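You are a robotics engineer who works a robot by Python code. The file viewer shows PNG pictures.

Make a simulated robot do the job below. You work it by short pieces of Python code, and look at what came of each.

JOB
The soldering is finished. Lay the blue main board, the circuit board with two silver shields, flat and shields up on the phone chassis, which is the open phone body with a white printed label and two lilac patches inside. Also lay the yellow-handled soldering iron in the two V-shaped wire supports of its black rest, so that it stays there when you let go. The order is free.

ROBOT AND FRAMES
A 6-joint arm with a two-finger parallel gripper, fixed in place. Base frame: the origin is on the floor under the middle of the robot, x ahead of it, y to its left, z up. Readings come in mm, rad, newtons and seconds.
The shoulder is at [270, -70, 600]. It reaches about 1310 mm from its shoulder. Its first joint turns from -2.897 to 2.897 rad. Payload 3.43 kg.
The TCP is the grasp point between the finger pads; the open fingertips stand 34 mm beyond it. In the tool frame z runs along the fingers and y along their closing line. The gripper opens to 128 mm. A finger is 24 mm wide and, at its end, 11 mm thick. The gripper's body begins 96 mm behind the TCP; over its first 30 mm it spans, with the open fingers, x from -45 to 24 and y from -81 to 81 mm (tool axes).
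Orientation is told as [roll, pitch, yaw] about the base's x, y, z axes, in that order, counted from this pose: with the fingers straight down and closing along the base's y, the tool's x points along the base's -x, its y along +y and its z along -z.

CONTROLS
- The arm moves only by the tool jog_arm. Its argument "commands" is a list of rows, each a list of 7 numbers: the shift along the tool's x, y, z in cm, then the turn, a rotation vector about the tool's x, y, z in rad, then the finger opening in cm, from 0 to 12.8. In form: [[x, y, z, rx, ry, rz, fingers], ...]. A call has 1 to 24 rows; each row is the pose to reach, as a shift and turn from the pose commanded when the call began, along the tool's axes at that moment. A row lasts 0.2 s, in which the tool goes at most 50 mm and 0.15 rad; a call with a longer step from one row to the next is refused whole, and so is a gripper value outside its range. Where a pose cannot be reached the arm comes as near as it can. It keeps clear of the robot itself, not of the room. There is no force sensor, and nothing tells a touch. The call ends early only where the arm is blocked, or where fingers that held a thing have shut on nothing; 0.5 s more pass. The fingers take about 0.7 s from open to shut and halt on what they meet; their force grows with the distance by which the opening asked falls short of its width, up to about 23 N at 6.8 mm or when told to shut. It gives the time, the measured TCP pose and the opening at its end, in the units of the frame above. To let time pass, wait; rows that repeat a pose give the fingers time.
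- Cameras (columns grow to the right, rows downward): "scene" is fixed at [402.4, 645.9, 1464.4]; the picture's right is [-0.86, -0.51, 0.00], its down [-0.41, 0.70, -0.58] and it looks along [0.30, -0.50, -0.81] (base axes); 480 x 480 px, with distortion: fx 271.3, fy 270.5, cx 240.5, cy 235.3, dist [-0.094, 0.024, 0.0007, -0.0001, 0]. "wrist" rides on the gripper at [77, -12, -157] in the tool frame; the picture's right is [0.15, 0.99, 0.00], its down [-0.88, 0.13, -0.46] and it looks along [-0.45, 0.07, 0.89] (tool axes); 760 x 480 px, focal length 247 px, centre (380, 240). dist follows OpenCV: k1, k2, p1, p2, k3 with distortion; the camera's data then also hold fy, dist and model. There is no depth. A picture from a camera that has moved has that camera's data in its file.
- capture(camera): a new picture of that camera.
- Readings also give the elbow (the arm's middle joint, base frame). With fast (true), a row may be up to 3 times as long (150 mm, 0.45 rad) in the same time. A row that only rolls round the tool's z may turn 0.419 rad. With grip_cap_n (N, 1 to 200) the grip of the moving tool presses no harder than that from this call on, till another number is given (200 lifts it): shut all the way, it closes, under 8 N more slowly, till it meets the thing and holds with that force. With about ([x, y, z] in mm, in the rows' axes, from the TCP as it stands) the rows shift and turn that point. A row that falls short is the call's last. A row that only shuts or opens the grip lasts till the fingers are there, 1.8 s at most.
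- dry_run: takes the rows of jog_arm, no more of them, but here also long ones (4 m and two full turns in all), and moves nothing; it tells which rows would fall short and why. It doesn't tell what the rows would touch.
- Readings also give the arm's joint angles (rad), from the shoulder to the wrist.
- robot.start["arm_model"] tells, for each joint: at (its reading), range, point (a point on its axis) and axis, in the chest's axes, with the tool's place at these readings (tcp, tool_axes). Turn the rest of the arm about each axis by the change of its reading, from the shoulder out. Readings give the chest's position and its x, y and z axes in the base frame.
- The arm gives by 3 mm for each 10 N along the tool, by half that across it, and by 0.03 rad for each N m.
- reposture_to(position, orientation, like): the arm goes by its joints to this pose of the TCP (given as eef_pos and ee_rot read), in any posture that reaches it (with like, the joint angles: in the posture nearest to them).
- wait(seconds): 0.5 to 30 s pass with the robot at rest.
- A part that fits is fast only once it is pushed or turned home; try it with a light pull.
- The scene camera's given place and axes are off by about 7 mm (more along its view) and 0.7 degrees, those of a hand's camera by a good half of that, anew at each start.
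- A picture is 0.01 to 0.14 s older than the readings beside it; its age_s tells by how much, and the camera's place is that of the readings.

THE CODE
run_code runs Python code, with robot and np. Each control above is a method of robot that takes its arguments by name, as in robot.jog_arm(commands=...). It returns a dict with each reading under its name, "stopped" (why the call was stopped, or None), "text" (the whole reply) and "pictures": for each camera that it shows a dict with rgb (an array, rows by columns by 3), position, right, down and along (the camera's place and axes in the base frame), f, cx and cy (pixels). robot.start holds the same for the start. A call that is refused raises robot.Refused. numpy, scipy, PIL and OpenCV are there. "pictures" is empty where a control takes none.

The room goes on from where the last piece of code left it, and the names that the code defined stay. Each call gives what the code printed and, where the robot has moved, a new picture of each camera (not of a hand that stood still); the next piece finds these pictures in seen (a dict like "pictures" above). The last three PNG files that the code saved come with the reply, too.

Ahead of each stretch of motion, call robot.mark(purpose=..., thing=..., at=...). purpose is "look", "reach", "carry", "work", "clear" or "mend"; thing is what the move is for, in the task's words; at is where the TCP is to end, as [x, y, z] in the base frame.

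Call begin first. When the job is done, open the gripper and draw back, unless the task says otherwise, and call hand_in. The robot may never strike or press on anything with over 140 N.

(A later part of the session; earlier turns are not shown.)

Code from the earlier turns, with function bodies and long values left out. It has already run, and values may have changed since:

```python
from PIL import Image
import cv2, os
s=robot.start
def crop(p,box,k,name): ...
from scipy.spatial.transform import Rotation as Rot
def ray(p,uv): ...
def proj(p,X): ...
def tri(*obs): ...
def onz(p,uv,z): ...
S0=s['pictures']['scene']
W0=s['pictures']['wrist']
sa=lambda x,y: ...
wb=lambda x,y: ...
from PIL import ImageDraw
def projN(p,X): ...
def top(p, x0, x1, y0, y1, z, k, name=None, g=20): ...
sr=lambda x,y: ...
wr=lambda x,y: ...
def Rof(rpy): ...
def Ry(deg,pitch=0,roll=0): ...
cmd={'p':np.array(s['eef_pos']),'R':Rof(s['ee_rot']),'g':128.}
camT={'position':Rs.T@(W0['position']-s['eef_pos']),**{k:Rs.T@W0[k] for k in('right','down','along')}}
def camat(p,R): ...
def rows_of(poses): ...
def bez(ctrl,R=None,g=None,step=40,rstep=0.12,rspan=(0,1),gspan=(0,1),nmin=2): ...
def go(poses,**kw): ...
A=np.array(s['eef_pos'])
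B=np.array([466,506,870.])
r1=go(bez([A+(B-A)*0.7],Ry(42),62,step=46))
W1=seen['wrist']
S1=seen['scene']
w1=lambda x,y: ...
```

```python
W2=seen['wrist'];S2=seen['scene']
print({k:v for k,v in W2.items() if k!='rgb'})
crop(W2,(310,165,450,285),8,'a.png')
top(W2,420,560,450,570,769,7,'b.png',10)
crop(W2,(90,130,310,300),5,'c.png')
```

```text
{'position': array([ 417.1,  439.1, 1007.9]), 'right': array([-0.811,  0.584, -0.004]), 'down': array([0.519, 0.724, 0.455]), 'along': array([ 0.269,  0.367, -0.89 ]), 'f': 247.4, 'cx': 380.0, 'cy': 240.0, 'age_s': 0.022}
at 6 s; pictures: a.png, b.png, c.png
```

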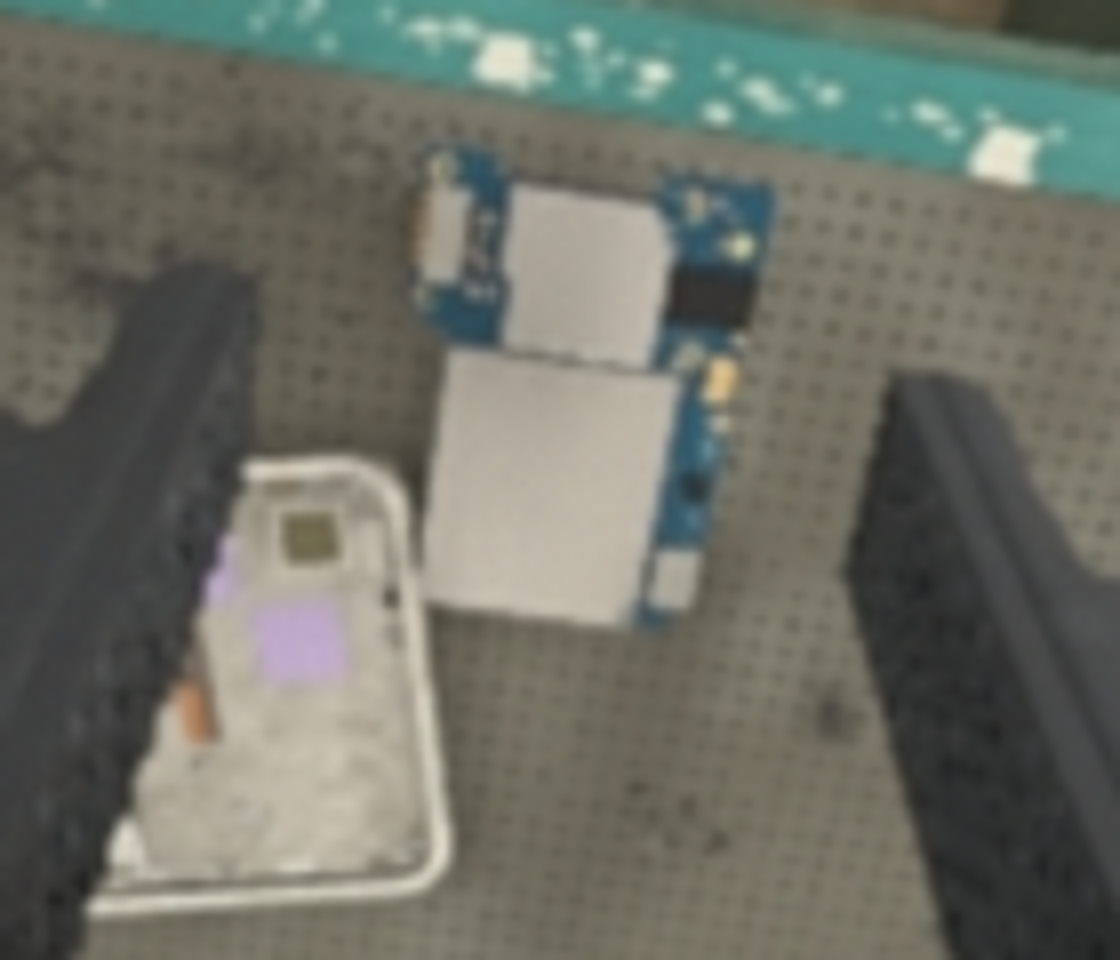

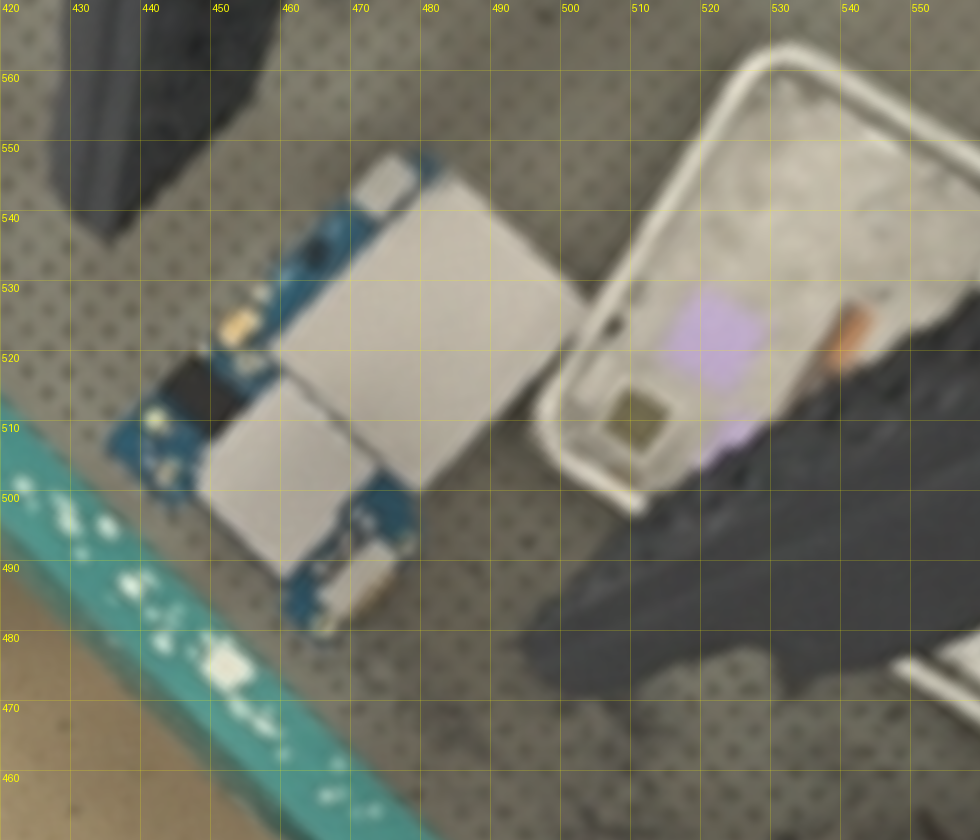

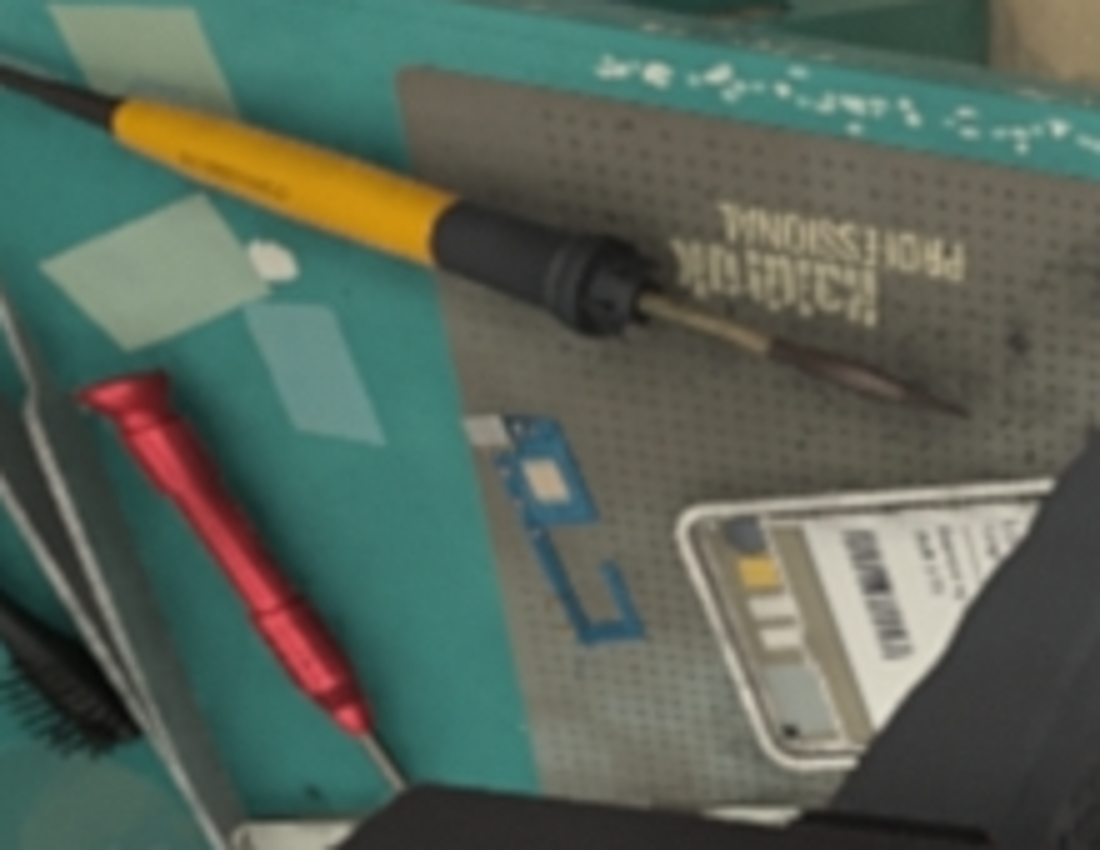

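```python
cT={**camT,'f':247.4,'cx':380.,'cy':240.}
for x in (12,-12):
    for y in (-31,31): print(x,y,(proj(cT,[x,y,34])+.5-[310,165])*8)
for x in (12,-12):
    for y in (-64,64): print(x,y,(proj(cT,[x,y,34])))
def patch(p,c,z,h,k=3):
    return np.array(top(p,c[0]-h,c[0]+h,c[1]-h,c[1]+h,z,k,None,0)).astype(np.float32)
def match(pa,pb,c,z,h=14,sr_=10,k=3):
    a=cv2.GaussianBlur(patch(pa,c,z,h,k),(0,0),2.5);b=cv2.GaussianBlur(patch(pb,c,z,h+sr_,k),(0,0),1.5)
    m=cv2.matchTemplate(b,a,cv2.TM_CCOEFF_NORMED);_,v,_,(j,i)=cv2.minMaxLoc(m)
    if not(0<i<m.shape[0]-1 and 0<j<m.shape[1]-1): return None,0,None
    dj=.5*(m[i,j-1]-m[i,j+1])/(m[i,j-1]-2*m[i,j]+m[i,j+1]);di=.5*(m[i-1,j]-m[i+1,j])/(m[i-1,j]-2*m[i,j]+m[i+1,j])
    d=np.array([(j+dj)/k-sr_,-((i+di)/k-sr_)])
    return proj(pb,[c[0]+d[0],c[1]+d[1],z]),v,d
feats={'chip1':(373,172),'chip2':(435,184),'chip3':(479,185),'chip4':(490,212),'chip4b':(525,204),'chips':(222,144),'chips2':(258,151),'text':(257,180),'tape1':(144,182),'tape2':(105,183),'tape3':(157,215),'chip5':(85,123),'spot':(293,198),'spot2':(414,254),'tape4':(112,145),'matc':(477,197)}
views={'W0':W0,'W1':W1,'W2':W2,'S0':S0}
tracks={}
for n,uv in feats.items():
    c=onz(W2,uv,767);t={'W2':np.array(uv,float)};o=[]
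    for vn in('W0','W1','S0'):
        q,v,d=match(W2,views[vn],c,767)
        o.append((vn,round(v,2),None if d is None else d.round(1)))
        if v>0.85:t[vn]=q
    tracks[n]=t;print(n,c.round(),o)
crop(W0,(270,175,490,265),5,'a.png')
```

```text
12 -31 [287.406 281.237]
12 31 [890.005 366.904]
-12 -31 [268.556 497.003]
-12 31 [841.083 574.306]
12 -64 [304.084 193.777]
12 64 [459.644 215.892]
-12 -64 [303.853 221.33 ]
-12 64 [451.645 241.285]
chip1 [452. 475. 767.] [('W0', 0.88, array([ 2. , -1.5], dtype=float32)), ('W1', 0.92, array([ 0.4, -2.1], dtype=float32)), ('S0', 0.87, array([ 2.3, -3.6], dtype=float32))]
chip2 [410. 520. 767.] [('W0', 0.95, array([ 1.9, -0.9], dtype=float32)), ('W1', 0.94, array([ 0.3, -1.9], dtype=float32)), ('S0', 0.71, array([ 2. , -3.3], dtype=float32))]
chip3 [376. 546. 767.] [('W0', 0, None), ('W1', 0.97, array([ 0.4, -2.2], dtype=float32)), ('S0', 0.57, array([ 1.6, -4.3], dtype=float32))]
chip4 [379. 578. 767.] [('W0', 0, None), ('W1', 1.0, array([ 0.5, -1.9], dtype=float32)), ('S0', 0.99, array([ 1.4, -3.6], dtype=float32))]
chip4b [346. 591. 767.] [('W0', 0, None), ('W1', 1.0, array([ 0.2, -2. ], dtype=float32)), ('S0', 0.93, array([ 1.3, -3.7], dtype=float32))]
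chips [550. 374. 767.] [('W0', 0.95, array([ 3. , -2.8], dtype=float32)), ('W1', 0.96, array([ 1. , -2.3], dtype=float32)), ('S0', 0.8, array([ 3.9, -3.5], dtype=float32))]
chips2 [527. 398. 767.] [('W0', 0.95, array([ 2.9, -2.4], dtype=float32)), ('W1', 0.95, array([ 0.8, -2.4], dtype=float32)), ('S0', 0.61, array([ 3.8, -3.6], dtype=float32))]
text [549. 415. 767.] [('W0', 0.91, array([ 2.5, -0.4], dtype=float32)), ('W1', 0.95, array([ 0.6, -1.5], dtype=float32)), ('S0', 0.82, array([ 3. , -3.8], dtype=float32))]
tape1 [640. 352. 767.] [('W0', 0.97, array([ 4.4, -3. ], dtype=float32)), ('W1', 0, None), ('S0', 0.86, array([ 3.4, -3.9], dtype=float32))]
tape2 [673. 330. 767.] [('W0', 0.94, array([ 3.9, -3.3], dtype=float32)), ('W1', 0.98, array([ 1.4, -2.4], dtype=float32)), ('S0', 0.97, array([ 4.6, -3.3], dtype=float32))]
tape3 [662. 379. 767.] [('W0', 0.99, array([ 4.4, -2.7], dtype=float32)), ('W1', 0.58, array([-7.6, -6.7], dtype=float32)), ('S0', 0.99, array([ 4.7, -3.1], dtype=float32))]
chip5 [634. 292. 767.] [('W0', 0.94, array([ 4. , -3.5], dtype=float32)), ('W1', 0.97, array([ 1. , -2.4], dtype=float32)), ('S0', 0.87, array([ 5.3, -4.3], dtype=float32))]
spot [533. 449. 767.] [('W0', 0.9, array([ 2.5, -0.3], dtype=float32)), ('W1', 0.91, array([ 0.5, -1.5], dtype=float32)), ('S0', 0.86, array([ 2.5, -3.8], dtype=float32))]
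spot2 [469. 575. 767.] [('W0', 0, None), ('W1', 0, None), ('S0', 0, None)]
tape4 [632. 316. 767.] [('W0', 0.84, array([-1. ,  5.9], dtype=float32)), ('W1', 0.96, array([-1.3,  1.5], dtype=float32)), ('S0', 0.87, array([ 2.4, -2.9], dtype=float32))]
matc [382. 556. 767.] [('W0', 0, None), ('W1', 0.99, array([-0.1, -1.8], dtype=float32)), ('S0', 0.95, array([ 1.9, -4.4], dtype=float32))]
at 6 s; pictures: a.png
```

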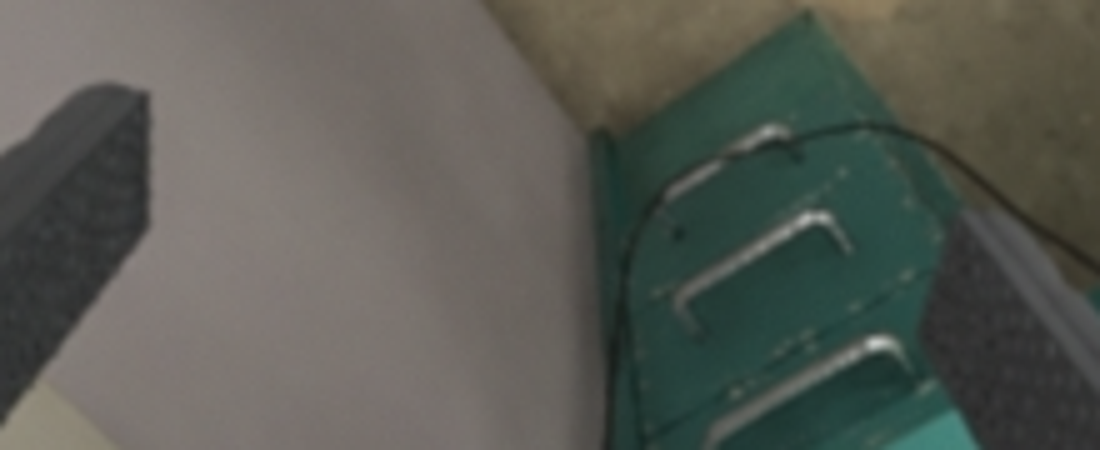

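```python
from scipy.optimize import least_squares
tracks.pop('tape4');tracks.pop('spot2')
tips=[([12,-64,34],(299.3,192.9)),([-12,-64,34],(299.5,220.1)),([12,64,34],(461.9,216.5)),([-12,64,34],(453.1,241.5)),
      ([12,-31,34],(310+260/8-.5,165+275/8-.5)),([12,31,34],(310+893/8-.5,165+372/8-.5)),([-12,31,34],(310+846/8-.5,165+572/8-.5))]
def adj(p,d,fs=0):
    M=np.stack([p['right'],p['down'],p['along']],1);M2=M@Rot.from_rotvec(d[3:6]).as_matrix()
    q=dict(p);q.update(position=p['position']+M@d[:3],right=M2[:,0],down=M2[:,1],along=M2[:,2],f=p['f']*(1+fs));return q
free={}
def BA(usetips=True,fsig=1e-4):
    wn=[k for k in views if k[0]=='W'];tn=list(tracks);fn=list(free)
    def cams(x):
        C={'S0':adj(S0,x[6:12])}
        for i,k in enumerate(wn): C[k]=adj(adj(views[k],x[:6],x[13]),x[15+6*i:21+6*i])
        return C
    o=15+6*len(wn)
    def res(x):
        C=cams(x);r=[x[:3]/[3,3,6],x[3:6]/.006,x[6:9]/[5,5,10],x[9:12]/.01,[x[13]/fsig,(x[14]-1)/1]]
        for i in range(len(wn)): r+=[x[15+6*i:18+6*i]/.5,x[18+6*i:21+6*i]/.0015]
        for i,n in enumerate(tn):
            X=[*x[o+2*i:o+2*i+2],x[12]+(x[14] if n[:4] in('text','spot','matc') else 0)]
            for k,uv in tracks[n].items(): r.append((proj(C[k],X)-uv)/.35)
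        o2=o+2*len(tn)
        for i,n in enumerate(fn):
            for k,uv in free[n].items(): r.append((proj(C[k],x[o2+3*i:o2+3*i+3])-uv)/.7)
        if usetips:
            c=adj(cT,x[:6],x[13])
            for X,uv in tips:r.append((proj(c,X)-uv)/.7)
        return np.concatenate(r)
    x0=np.zeros(o);x0[12]=767
    x0=np.r_[x0,np.ravel([onz(views[next(iter(tracks[n]))],next(iter(tracks[n].values())),767)[:2] for n in tn]),np.ravel([tri(*[(views[k],uv) for k,uv in free[n].items()])[0] for n in fn])]
    f=least_squares(res,x0,x_scale='jac',loss='soft_l1');x=f.x;sd=np.sqrt(np.diag(np.linalg.inv(f.jac.T@f.jac)))
    print('cost',round(f.cost,1),'n',len(f.fun),'hand',x[:3],np.degrees(x[3:6]),'scene',x[6:9],np.degrees(x[9:12]),'z',x[12].round(1),'+-',sd[12].round(1),'f',x[13].round(4),'mat',x[14].round(1))
    return x,cams(x)
BA(False);BA(True,.02);xb,C=BA(True)
print([ (proj(adj(cT,xb[:6]),X)-uv).round(1) for X,uv in tips])
```

```text
cost 2.7 n 122 hand [-1.069 -0.136  0.594] [-0.078 -0.022 -0.128] scene [-0.559  0.502 -4.693] [-0.159 -0.028  0.22 ] z 762.7 +- 5.3 f 0.0 mat 1.4
cost 8.4 n 136 hand [ 0.846 -0.724  8.571] [-0.018  0.069 -0.267] scene [-1.091  2.551 -2.02 ] [-0.471 -0.164  0.165] z 755.0 +- 1.6 f -0.0023 mat 1.5
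cost 8.5 n 136 hand [ 0.756 -0.855  8.088] [-0.056  0.094 -0.281] scene [-1.155  2.51  -2.144] [-0.484 -0.177  0.154] z 754.7 +- 1.3 f -0.0 mat 1.5
[array([ 0.3, -0.6]), array([-0. ,  0.9]), array([-0.3, -0.4]), array([-0.,  1.]), array([ 0.8, -0.3]), array([ 0.1, -0.8]), array([-0.6,  1.1])]
at 6 s; pictures: none, as the robot has not moved
```

```python
def overlay(p,c,box,k,lines,name=None,col=(255,0,0)):
    im=Image.fromarray(p['rgb']).crop(box);im=im.resize((im.width*k,im.height*k),Image.BICUBIC);d=ImageDraw.Draw(im)
    for L in lines:
        pts=[tuple((proj(c,X)+.5-box[:2])*k) for X in L]
        if len(pts)==1:d.ellipse([pts[0][0]-2,pts[0][1]-2,pts[0][0]+2,pts[0][1]+2],fill=col)
        else:d.line(pts,fill=col)
    if name:im.save(name)
    return im
def tipbox(p,R,w): return [[np.array(p)+R@[x,sg*(w/2+t),34] for x,t in((12,0),(-12,0),(-12,11),(12,11),(12,0))] for sg in(1,-1)]
def tb(r):return tipbox(r['eef_pos'],Rof(r['ee_rot']),r['gripper_width'])
ims=[overlay(S0,c,(270,115,330,175),9,tb(s)) for c in(S0,C['S0'])]+[overlay(S1,c,(250,240,310,300),9,tb(r1)) for c in(S0,C['S0'])]
Image.fromarray(np.vstack([np.hstack(ims[:2]),np.hstack(ims[2:])])).save('a.png')
top(C['W2'],420,560,450,570,758,7,'b.png',10)
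```

```text
at 6 s; pictures: a.png, b.png
```

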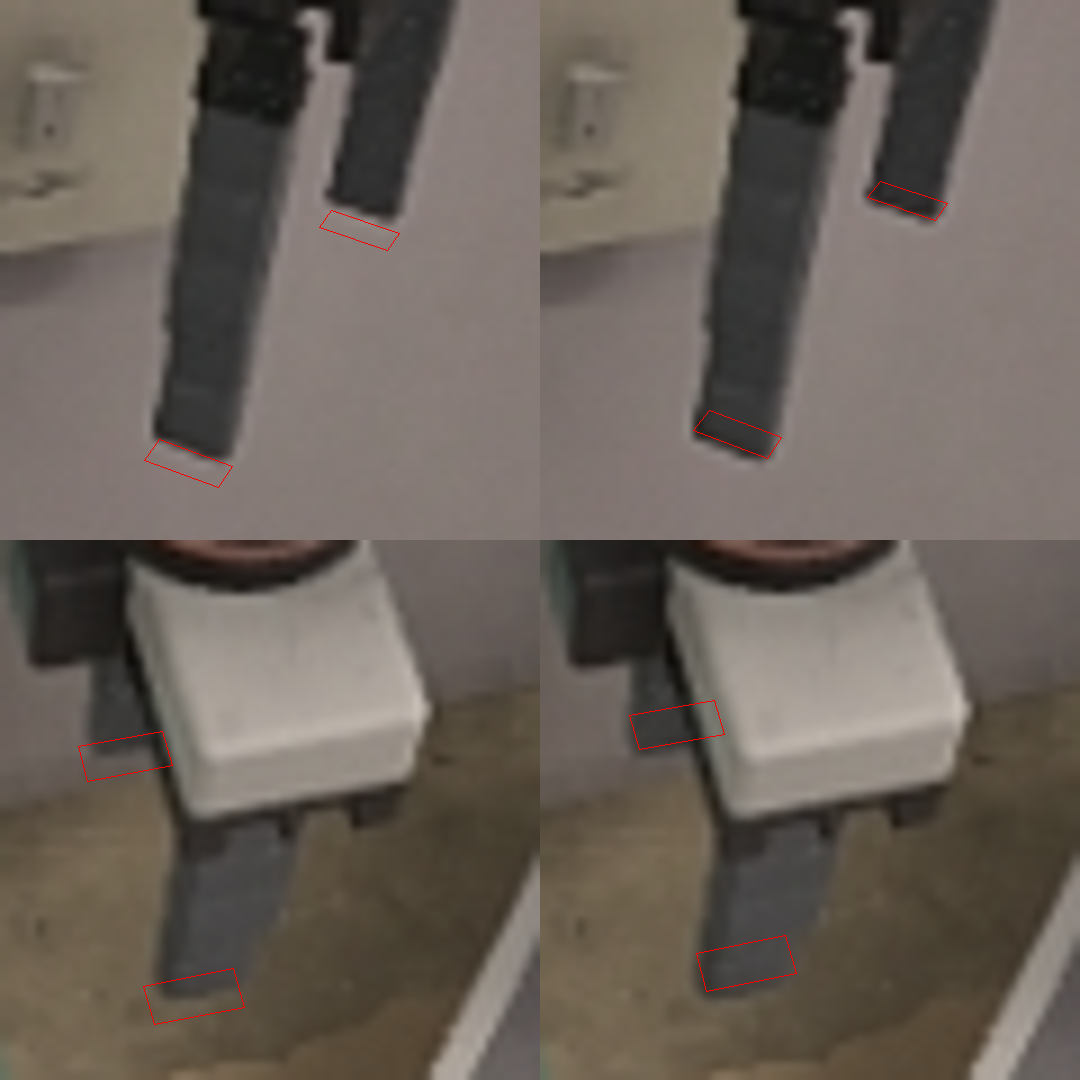

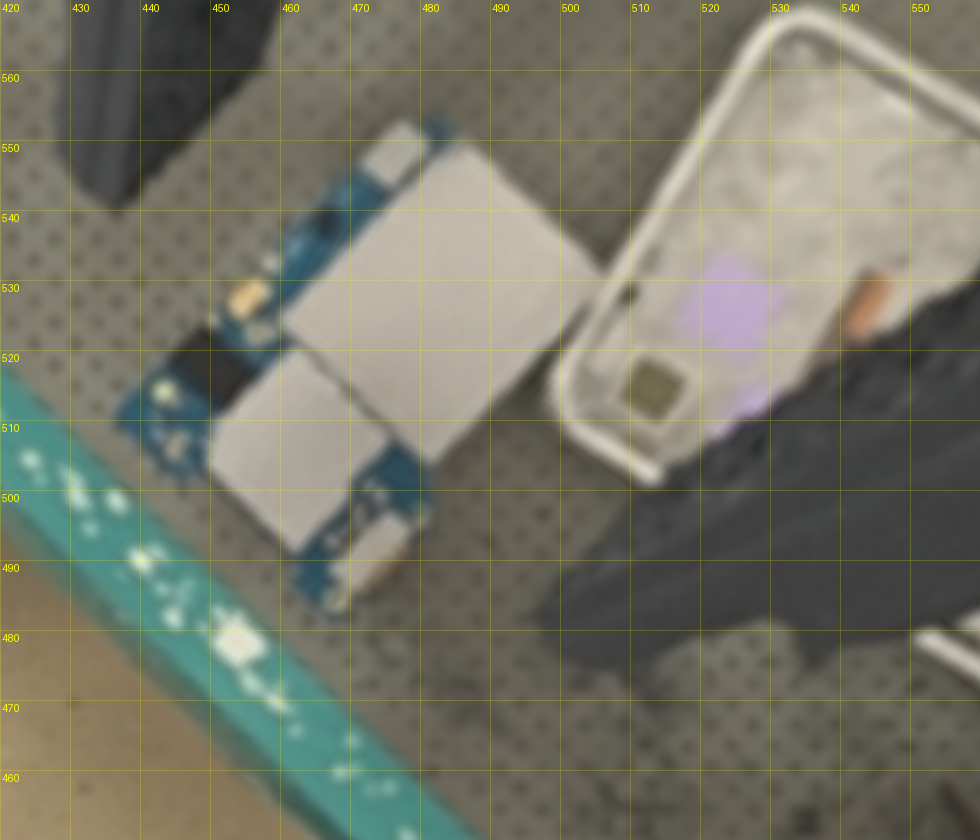

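```python
def rtop(p,c,ang,hx,hy,z,k,g=10):
    a=np.radians(ang);e1=np.array([np.cos(a),np.sin(a)]);e2=np.array([-e1[1],e1[0]])
    U,V=np.meshgrid(-hx+(np.arange(int(2*hx*k))+.5)/k,hy-(np.arange(int(2*hy*k))+.5)/k)
    uv=projN(p,np.stack([c[0]+U*e1[0]+V*e2[0],c[1]+U*e1[1]+V*e2[1],U*0+z],-1)).astype(np.float32)
    im=Image.fromarray(cv2.remap(np.ascontiguousarray(p['rgb']),uv[...,0],uv[...,1],cv2.INTER_CUBIC));d=ImageDraw.Draw(im,'RGBA')
    if g:
        for u in range(-int(hx//g)*g,int(hx)+1,g): d.line([((u+hx)*k,0),((u+hx)*k,im.height)],fill=(255,0,0,120 if u==0 else 45));d.text(((u+hx)*k+2,2),str(u),fill=(255,255,0,255))
        for v in range(-int(hy//g)*g,int(hy)+1,g): d.line([(0,(hy-v)*k),(im.width,(hy-v)*k)],fill=(255,0,0,120 if v==0 else 45));d.text((2,(hy-v)*k+2),str(v),fill=(255,255,0,255))
    return im
ims=[rtop(C[k],(577,497),-31,85,48,758,4) for k in('W0','W1','W2','S0')]
Image.fromarray(np.vstack([np.hstack(ims[:2]),np.hstack(ims[2:])])).save('a.png')
ims=[rtop(C[k],(471,519),46.5,60,40,758,5.5) for k in('W0','W1','W2','S0')]
Image.fromarray(np.vstack([np.hstack(ims[:2]),np.hstack(ims[2:])])).save('b.png')
```

```text
at 6 s; pictures: a.png, b.png
```

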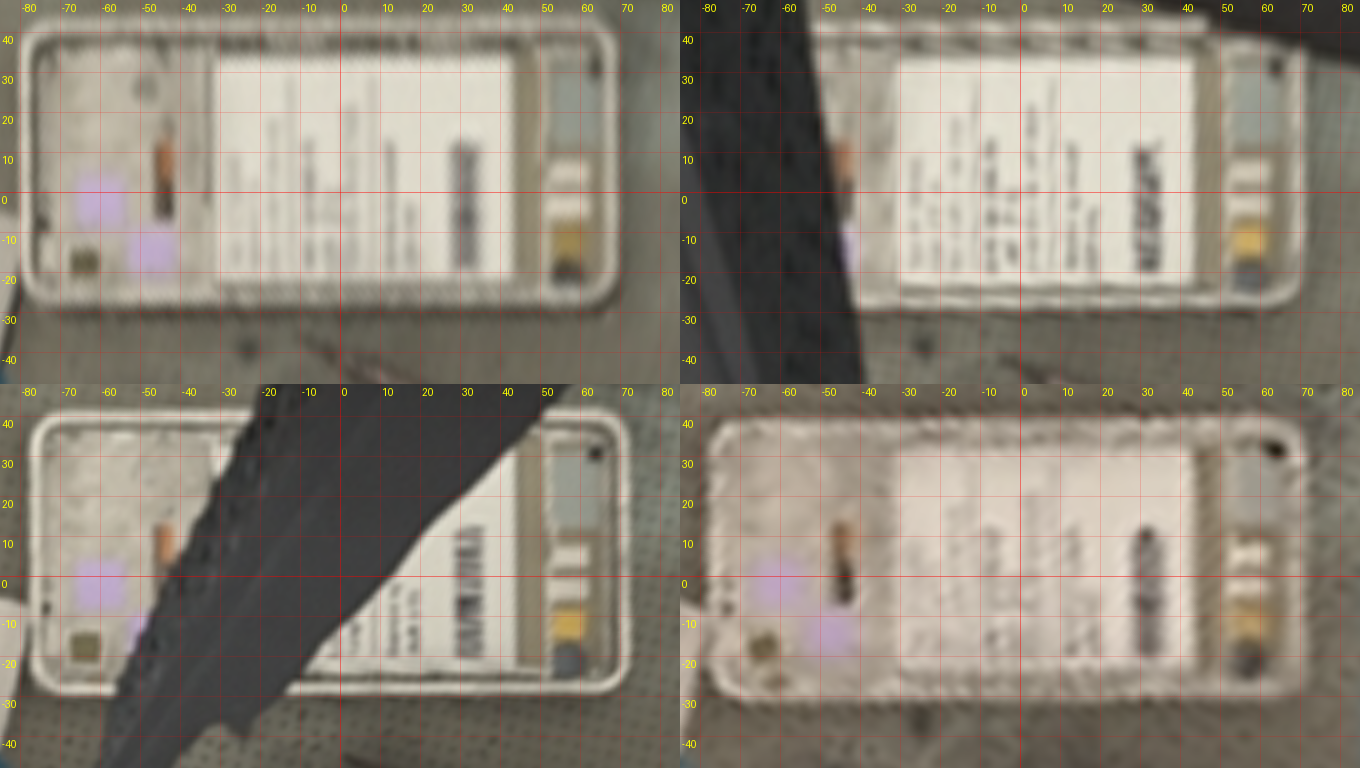

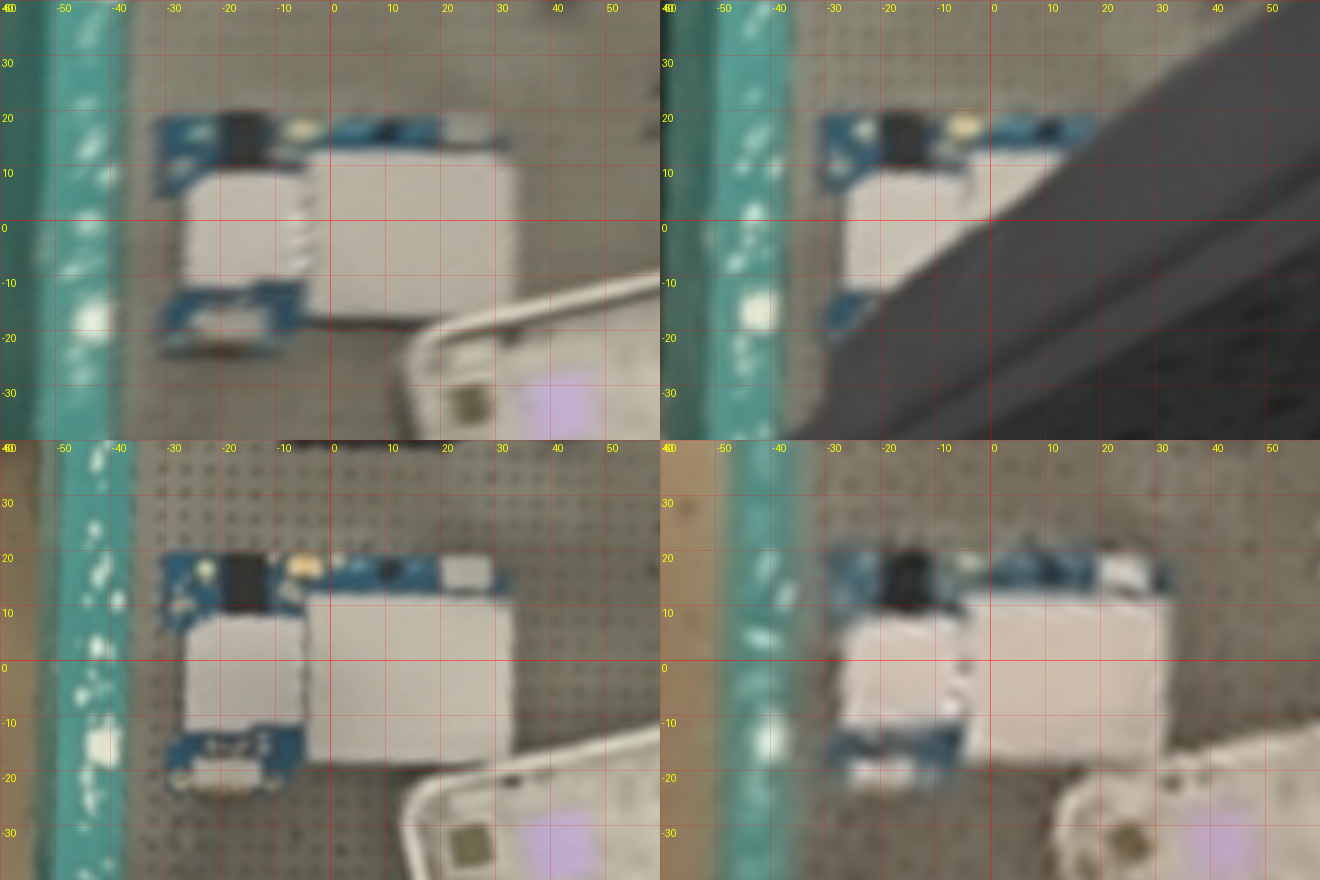

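```python
def uv2(c,ang,u,v):
    a=np.radians(ang);return np.array([c[0]+u*np.cos(a)-v*np.sin(a),c[1]+u*np.sin(a)+v*np.cos(a)])
G=uv2((471,519),46.5,-14,-2);print(G)
off=np.array([.7,1.4,0])
robot.mark(purpose="reach",thing="blue main board",at=[*map(float,G),790])
r3=go(bez([np.r_[G,825]+off,np.r_[G,790.5]+off],Ry(46.6),55,step=20))
```

```text
[462.814 507.468]
rows 4 stopped None | cmd [463.514 508.868 790.5  ] meas [461.4, 505.9, 796.0] [ 0.115 -0.057 46.41 ] w 55.9 q [-1.257, 0.148, 0.0, 1.744, -0.005, 1.248, 0.449]
at 7 s; pictures: scene, wrist
```

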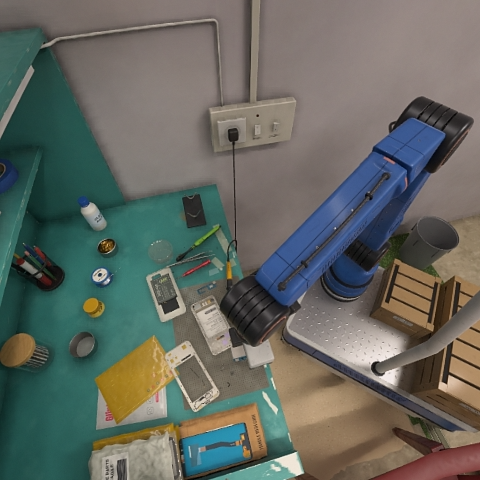

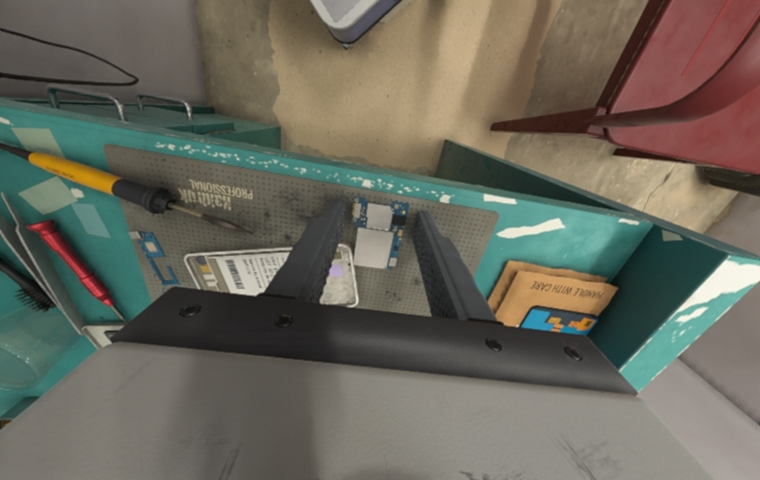

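```python
W3=seen['wrist'];S3=seen['scene'];print(r3['text']);print(W3['position'])
views['W3']=W3
for n,t in tracks.items():
    c=onz(W2,t['W2'],763);q,v,d=match(W2,W3,c,763);print(n,round(v,2),d)
    if v>.9:t['W3']=q
xn,Cn=BA(False);BA(False,.03);BA(True,.03);xb,C=BA(True)
crop(W3,(310,165,450,285),8,'a.png')
```

```text
clock: 6.6
eef_pos: [461.4, 505.9, 796.0]
ee_rot: [0.002, -0.001, 0.81]
gripper_width: 55.9
joint angles: [-1.257, 0.148, 0.0, 1.744, -0.005, 1.248, 0.449]
elbow: [309.4, 49.8, 1160.2]
joints allow a turn about the tool's z of: [2.443, -3.316]
chest position: [273.3, 0.6, 597.8]
chest axes: [[1.0, 0.0, -0.0044], [0.0, 1.0, -0.0005], [0.0044, 0.0005, 1.0]]
[416.4 442.3 953.1]
chip1 0.98 [-0.466 -0.135]
chip2 0.97 [-0.58   0.016]
chip3 0.99 [-0.633  0.327]
chip4 1.0 [-0.473  0.275]
chip4b 1.0 [-0.574  0.411]
chips 0.95 [-0.456 -0.056]
chips2 0.97 [-0.414 -0.077]
text 0.95 [-0.029 -0.073]
tape1 0.95 [0.401 0.255]
tape2 1.0 [-0.293  0.14 ]
tape3 0.99 [-0.363  0.077]
chip5 0 None
spot 0.86 [0.102 0.039]
matc 0.99 [-0.565  0.417]
cost 4.7 n 152 hand [-0.911 -0.352  0.264] [-0.086  0.001 -0.162] scene [-0.435  0.38  -4.929] [-0.173 -0.01   0.175] z 763.1 +- 5.0 f -0.0 mat 1.5
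cost 4.7 n 152 hand [-0.948 -0.066  0.826] [-0.064 -0.011 -0.15 ] scene [-0.535  0.405 -5.046] [-0.174 -0.019  0.196] z 762.9 +- 5.1 f -0.0014 mat 1.5
cost 10.4 n 166 hand [ 0.846 -0.682  8.945] [-0.006  0.069 -0.271] scene [-1.106  2.367 -2.234] [-0.482 -0.153  0.16 ] z 755.2 +- 1.2 f -0.0042 mat 1.5
cost 10.7 n 166 hand [ 0.674 -0.937  8.055] [-0.077  0.118 -0.305] scene [-1.177  2.256 -2.272] [-0.503 -0.173  0.129] z 754.9 +- 1.2 f -0.0 mat 1.5
at 7 s; pictures: a.png
```

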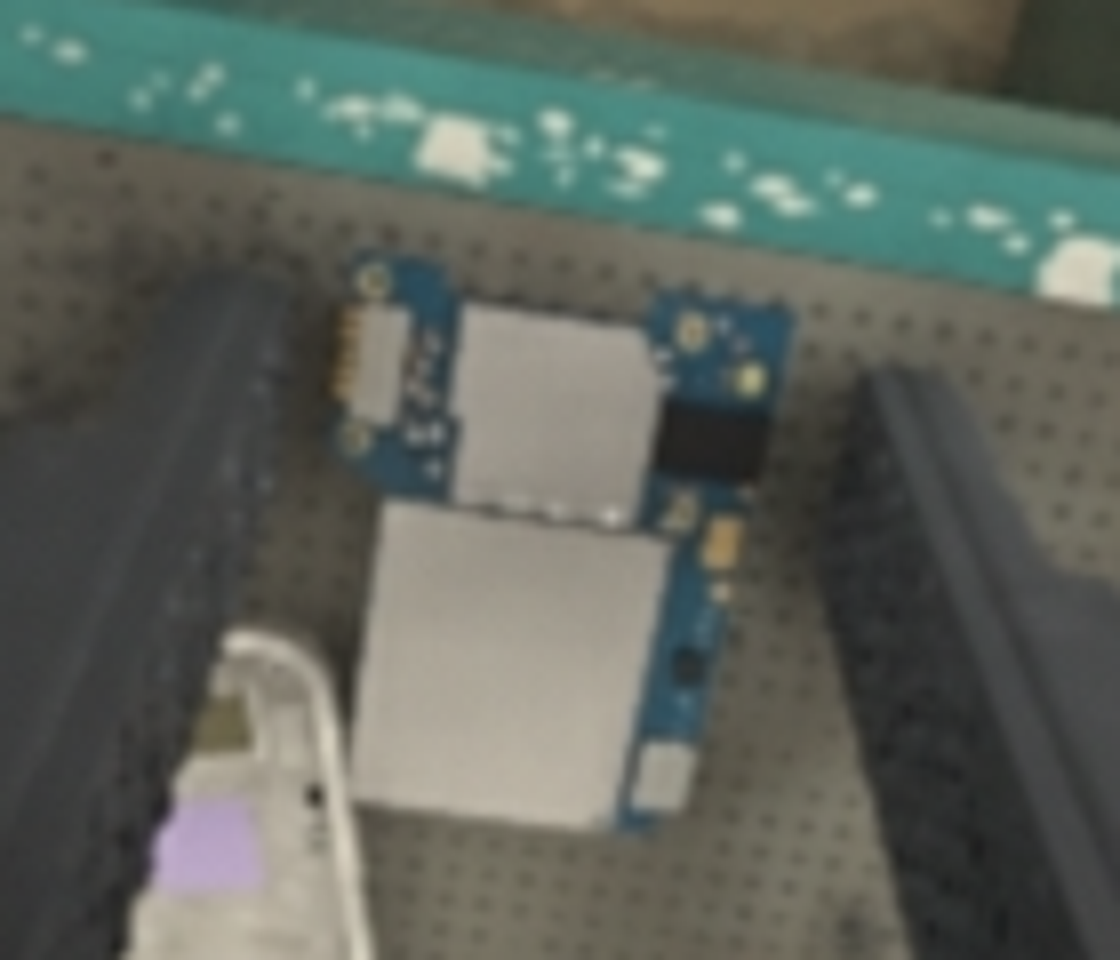

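```python
r=go([(cmd['p']+[0,0,4.3],cmd['R'],50)],grip_cap_n=12)
if r['eef_pos'][2]<797.5:
    r4=go([(cmd['p'],cmd['R'],0)],grip_cap_n=12)
```

```text
rows 1 stopped None | cmd [463.514 508.868 794.8  ] meas [463.2, 507.8, 795.1] [ 0.115  0.057 46.41 ] w 50.9 q [-1.255, 0.15, 0.0, 1.74, -0.003, 1.25, 0.449]
rows 1 stopped None | cmd [463.514 508.868 794.8  ] meas [464.1, 507.0, 795.5] [-0.057  0.172 46.352] w 43.6 q [-1.253, 0.15, 0.0, 1.74, -0.002, 1.253, 0.447]
at 8 s; pictures: scene, wrist
```

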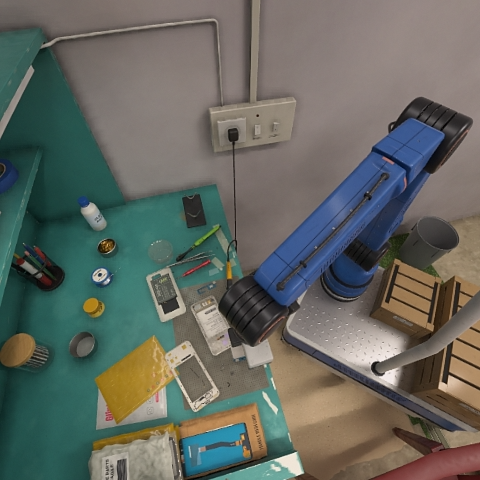

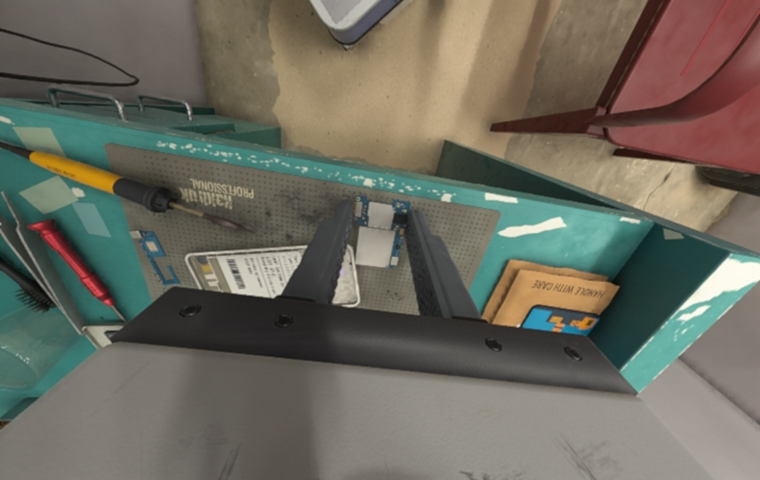

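```python
W4=seen['wrist']
hc=lambda p,x=None:adj(p,(xb if x is None else x)[:6])
crop(W4,(310,165,450,285),8,'a.png')
p4=np.array(r4['eef_pos'])
ims=[rtop(hc(W4),p4[:2],46.4,60,40,758,5.5),rtop(hc(W4,xn),p4[:2],46.4,60,40,766,5.5)]
Image.fromarray(np.hstack(ims)).save('b.png')
CH=uv2((577,497),-31,-4,5);print(CH)
ims=[rtop(c,CH,-31,85,48,z,4) for c,z in((hc(W4),760.5),(C['W2'],760.5),(hc(W4,xn),768.5),(Cn['W2'],768.5))]
Image.fromarray(np.vstack([np.hstack(ims[:2]),np.hstack(ims[2:])])).save('c.png')
```

```text
[576.147 503.346]
at 8 s; pictures: a.png, b.png, c.png
```

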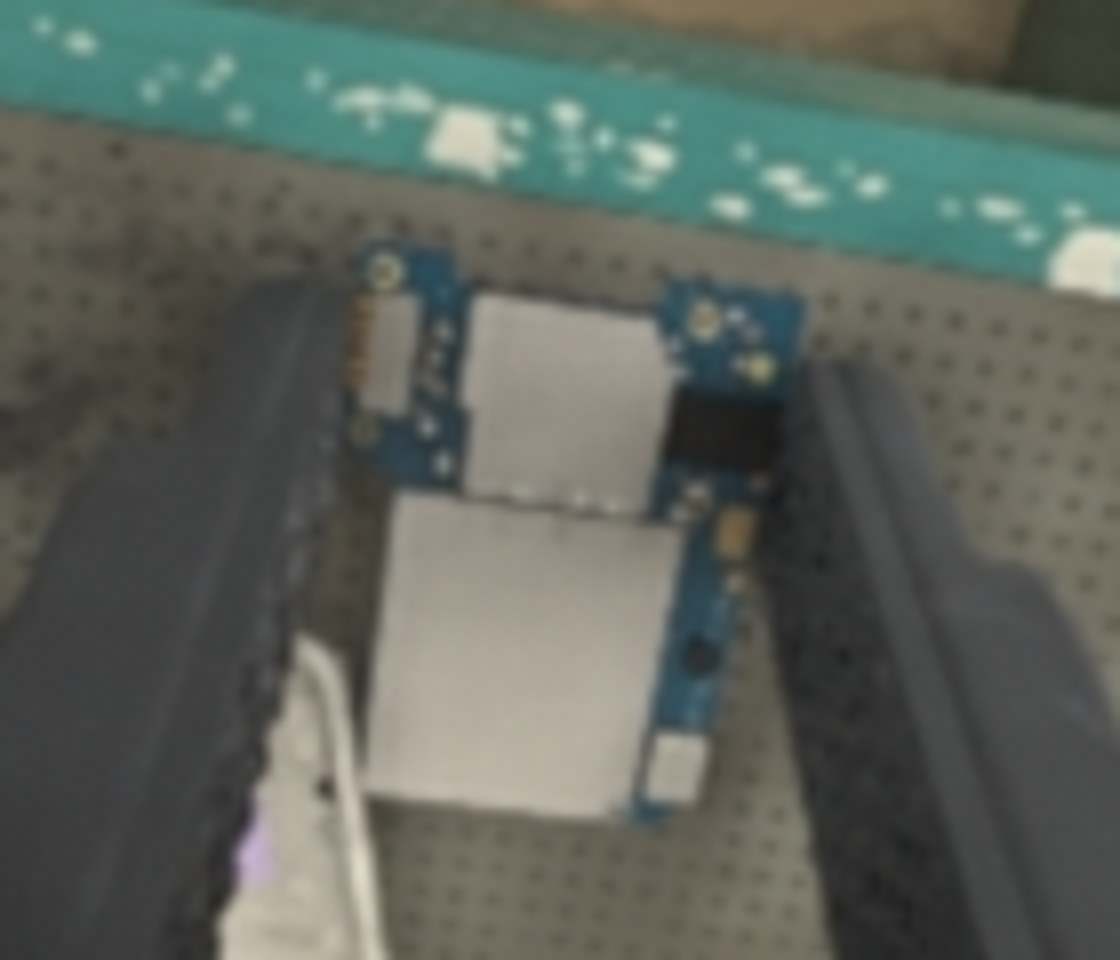

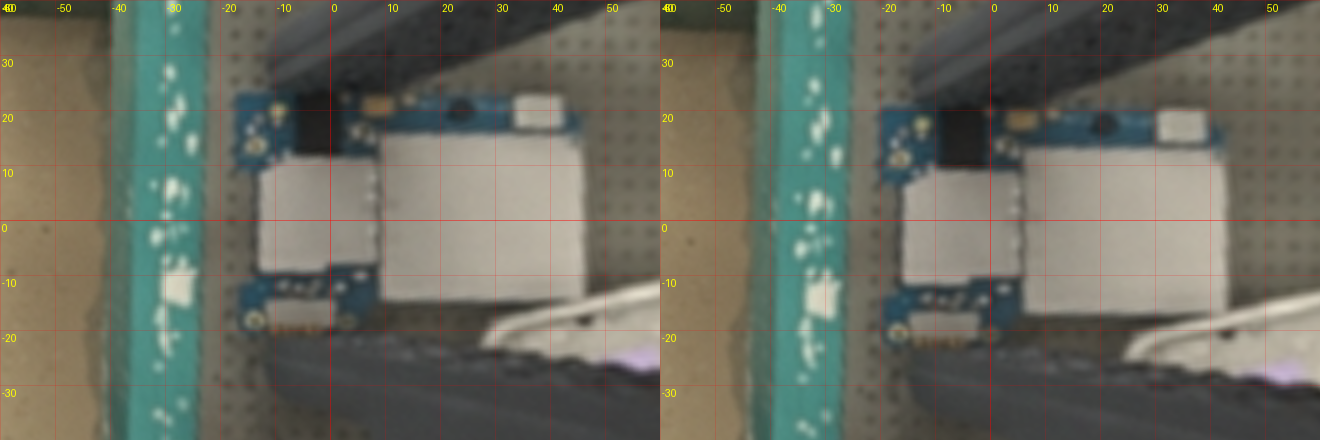

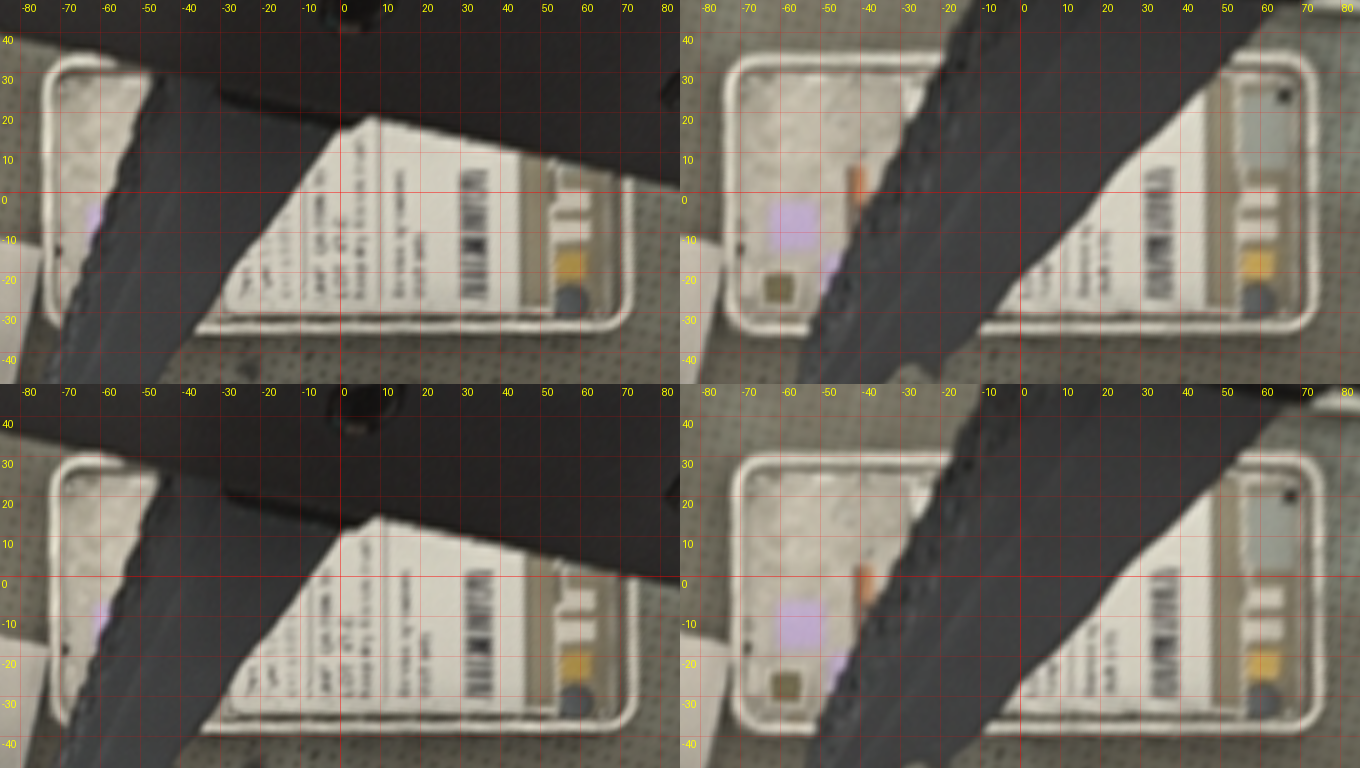

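```python
for CC in (C,):
  for n,a,b in [('nearV',(293,366),(785,388)),('near tipNE',(223,327),(718,546)),('near tipSW',(358,302),(628,356)),('farV',(258,188),(279,358)),('far tipNE',(197,148),(190,528)),('far tipSW',(313,128),(72,325)),('c1',(347,140),(146,135)),('c2',(411,436),(975,197)),('c3',(225,470),(1058,478))]:
    print(n,*tri((CC['S0'],sr(*a)),(CC['W1'],w1(*b))))
  print('posts',onz(CC['W1'],w1(850,340),760),onz(CC['W1'],w1(395,302),760),onz(CC['W0'],wr(405,597),760),onz(CC['W0'],wr(237,680),760))
ims=[rtop(c,(598,385),122,110,22,766,5.5) for c in(C['W0'],C['W2'],hc(W4),C['S0'])]
Image.fromarray(np.vstack(ims)).save('a.png')
crop(W4,(0,120,270,260),5,'b.png')
```

```text
nearV [823.996 242.831 773.176] [0.3, 0.3]
near tipNE [840.    254.54  793.229] [1.3, 1.3]
near tipSW [803.915 228.337 800.541] [1.2, 1.2]
farV [880.138 186.049 776.89 ] [0.9, 0.9]
far tipNE [891.381 199.538 801.309] [0.4, 0.4]
far tipSW [862.9   171.976 801.518] [0.0, 0.0]
c1 [875.18  144.082 762.234] [1.4, 1.4]
c2 [780.501 239.816 758.199] [1.1, 1.1]
c3 [825.812 281.715 757.059] [1.1, 1.1]
posts [822.183 242.23  760.   ] [878.005 186.417 760.   ] [820.856 244.797 760.   ] [877.504 186.66  760.   ]
at 8 s; pictures: a.png, b.png
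```

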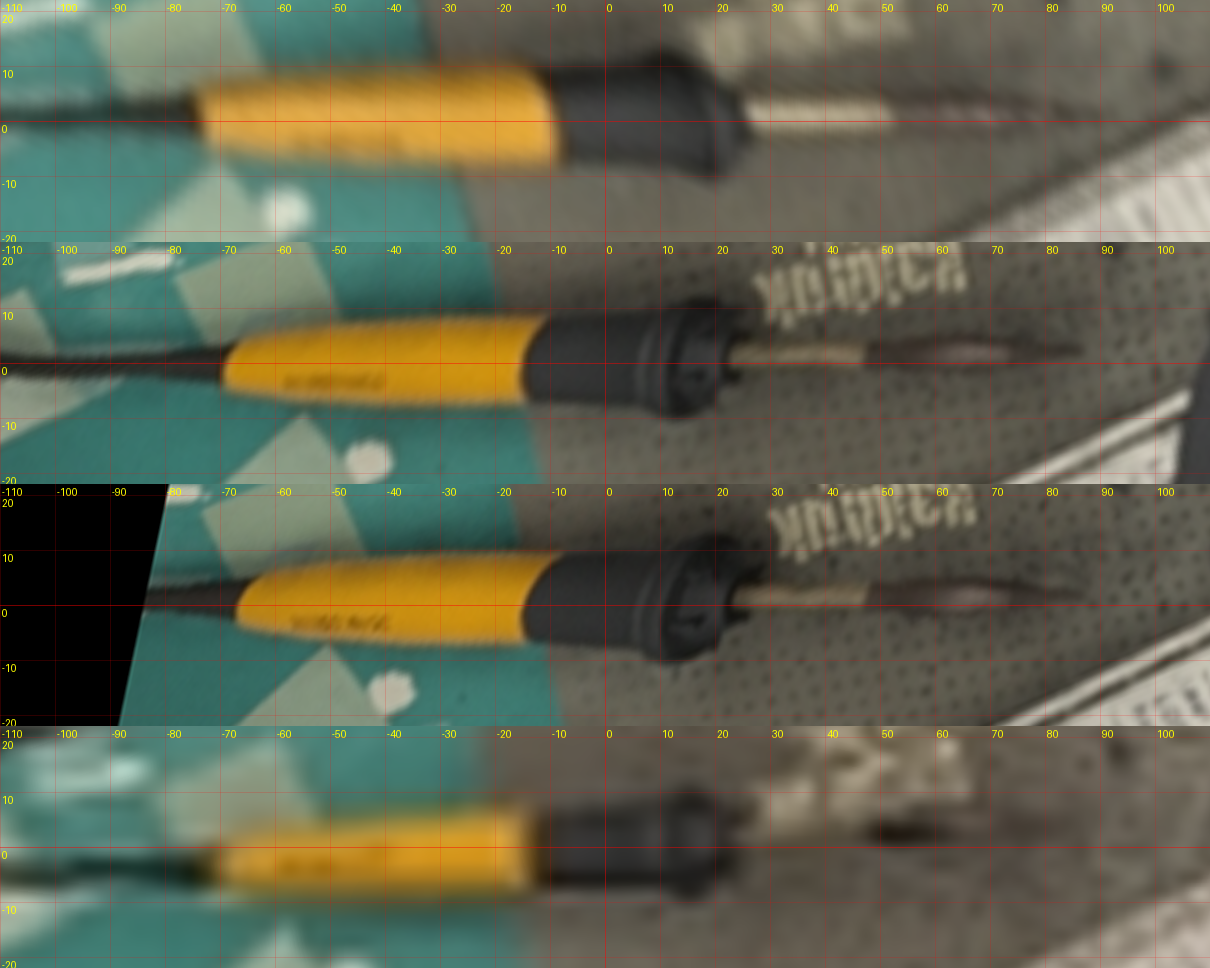

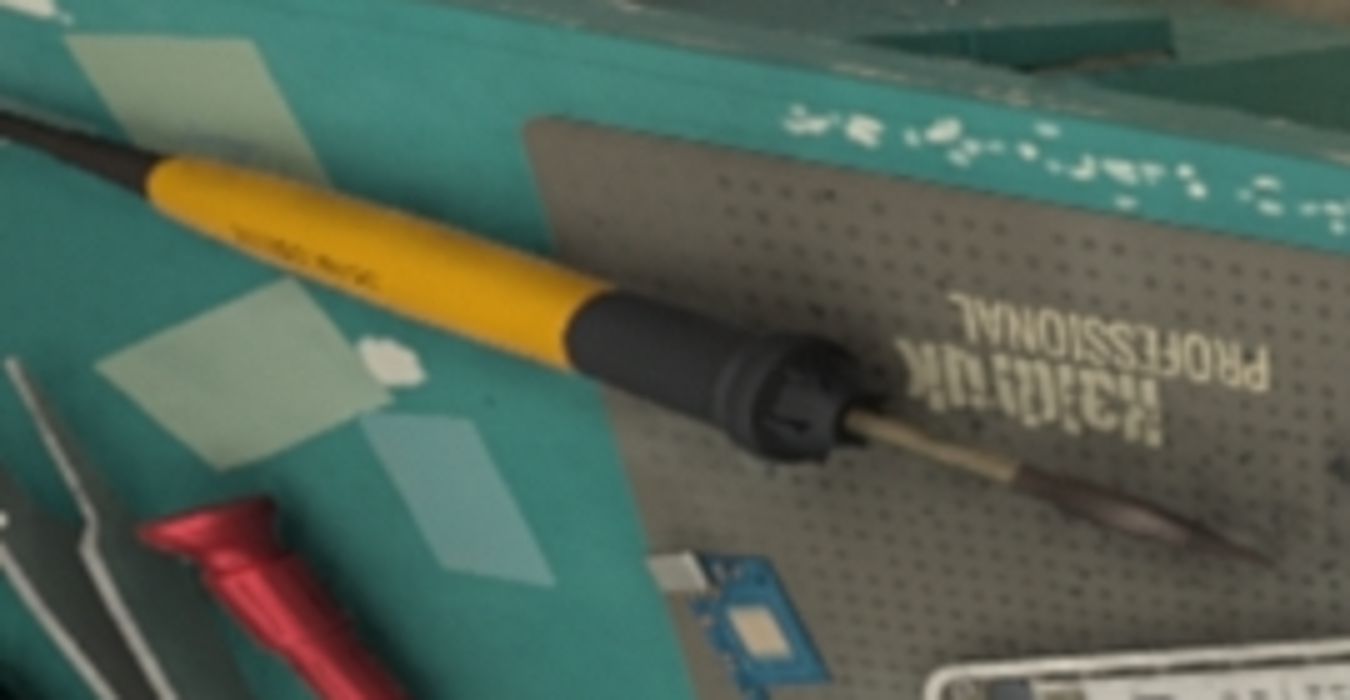

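```python
T=np.r_[uv2(CH,-31,-10,-0.6),800.6]
robot.mark(purpose="carry",thing="blue main board",at=[float(v) for v in T])
off=np.array([.3,1.2,0])
p=cmd['p']
r5=go(bez([p+[-2,1,45],T+off+[0,0,45],T+off],Ry(-30.8),0,step=22,rstep=.14,rspan=(.08,.92)))
```

```text
rows 16 stopped None | cmd [567.566 509.182 800.6  ] meas [568.7, 507.1, 802.4] [ -0.057   0.    -30.653] w 43.6 q [-1.101, 0.215, 0.0, 1.639, -0.005, 1.286, 1.639]
at 12 s; pictures: scene, wrist
```

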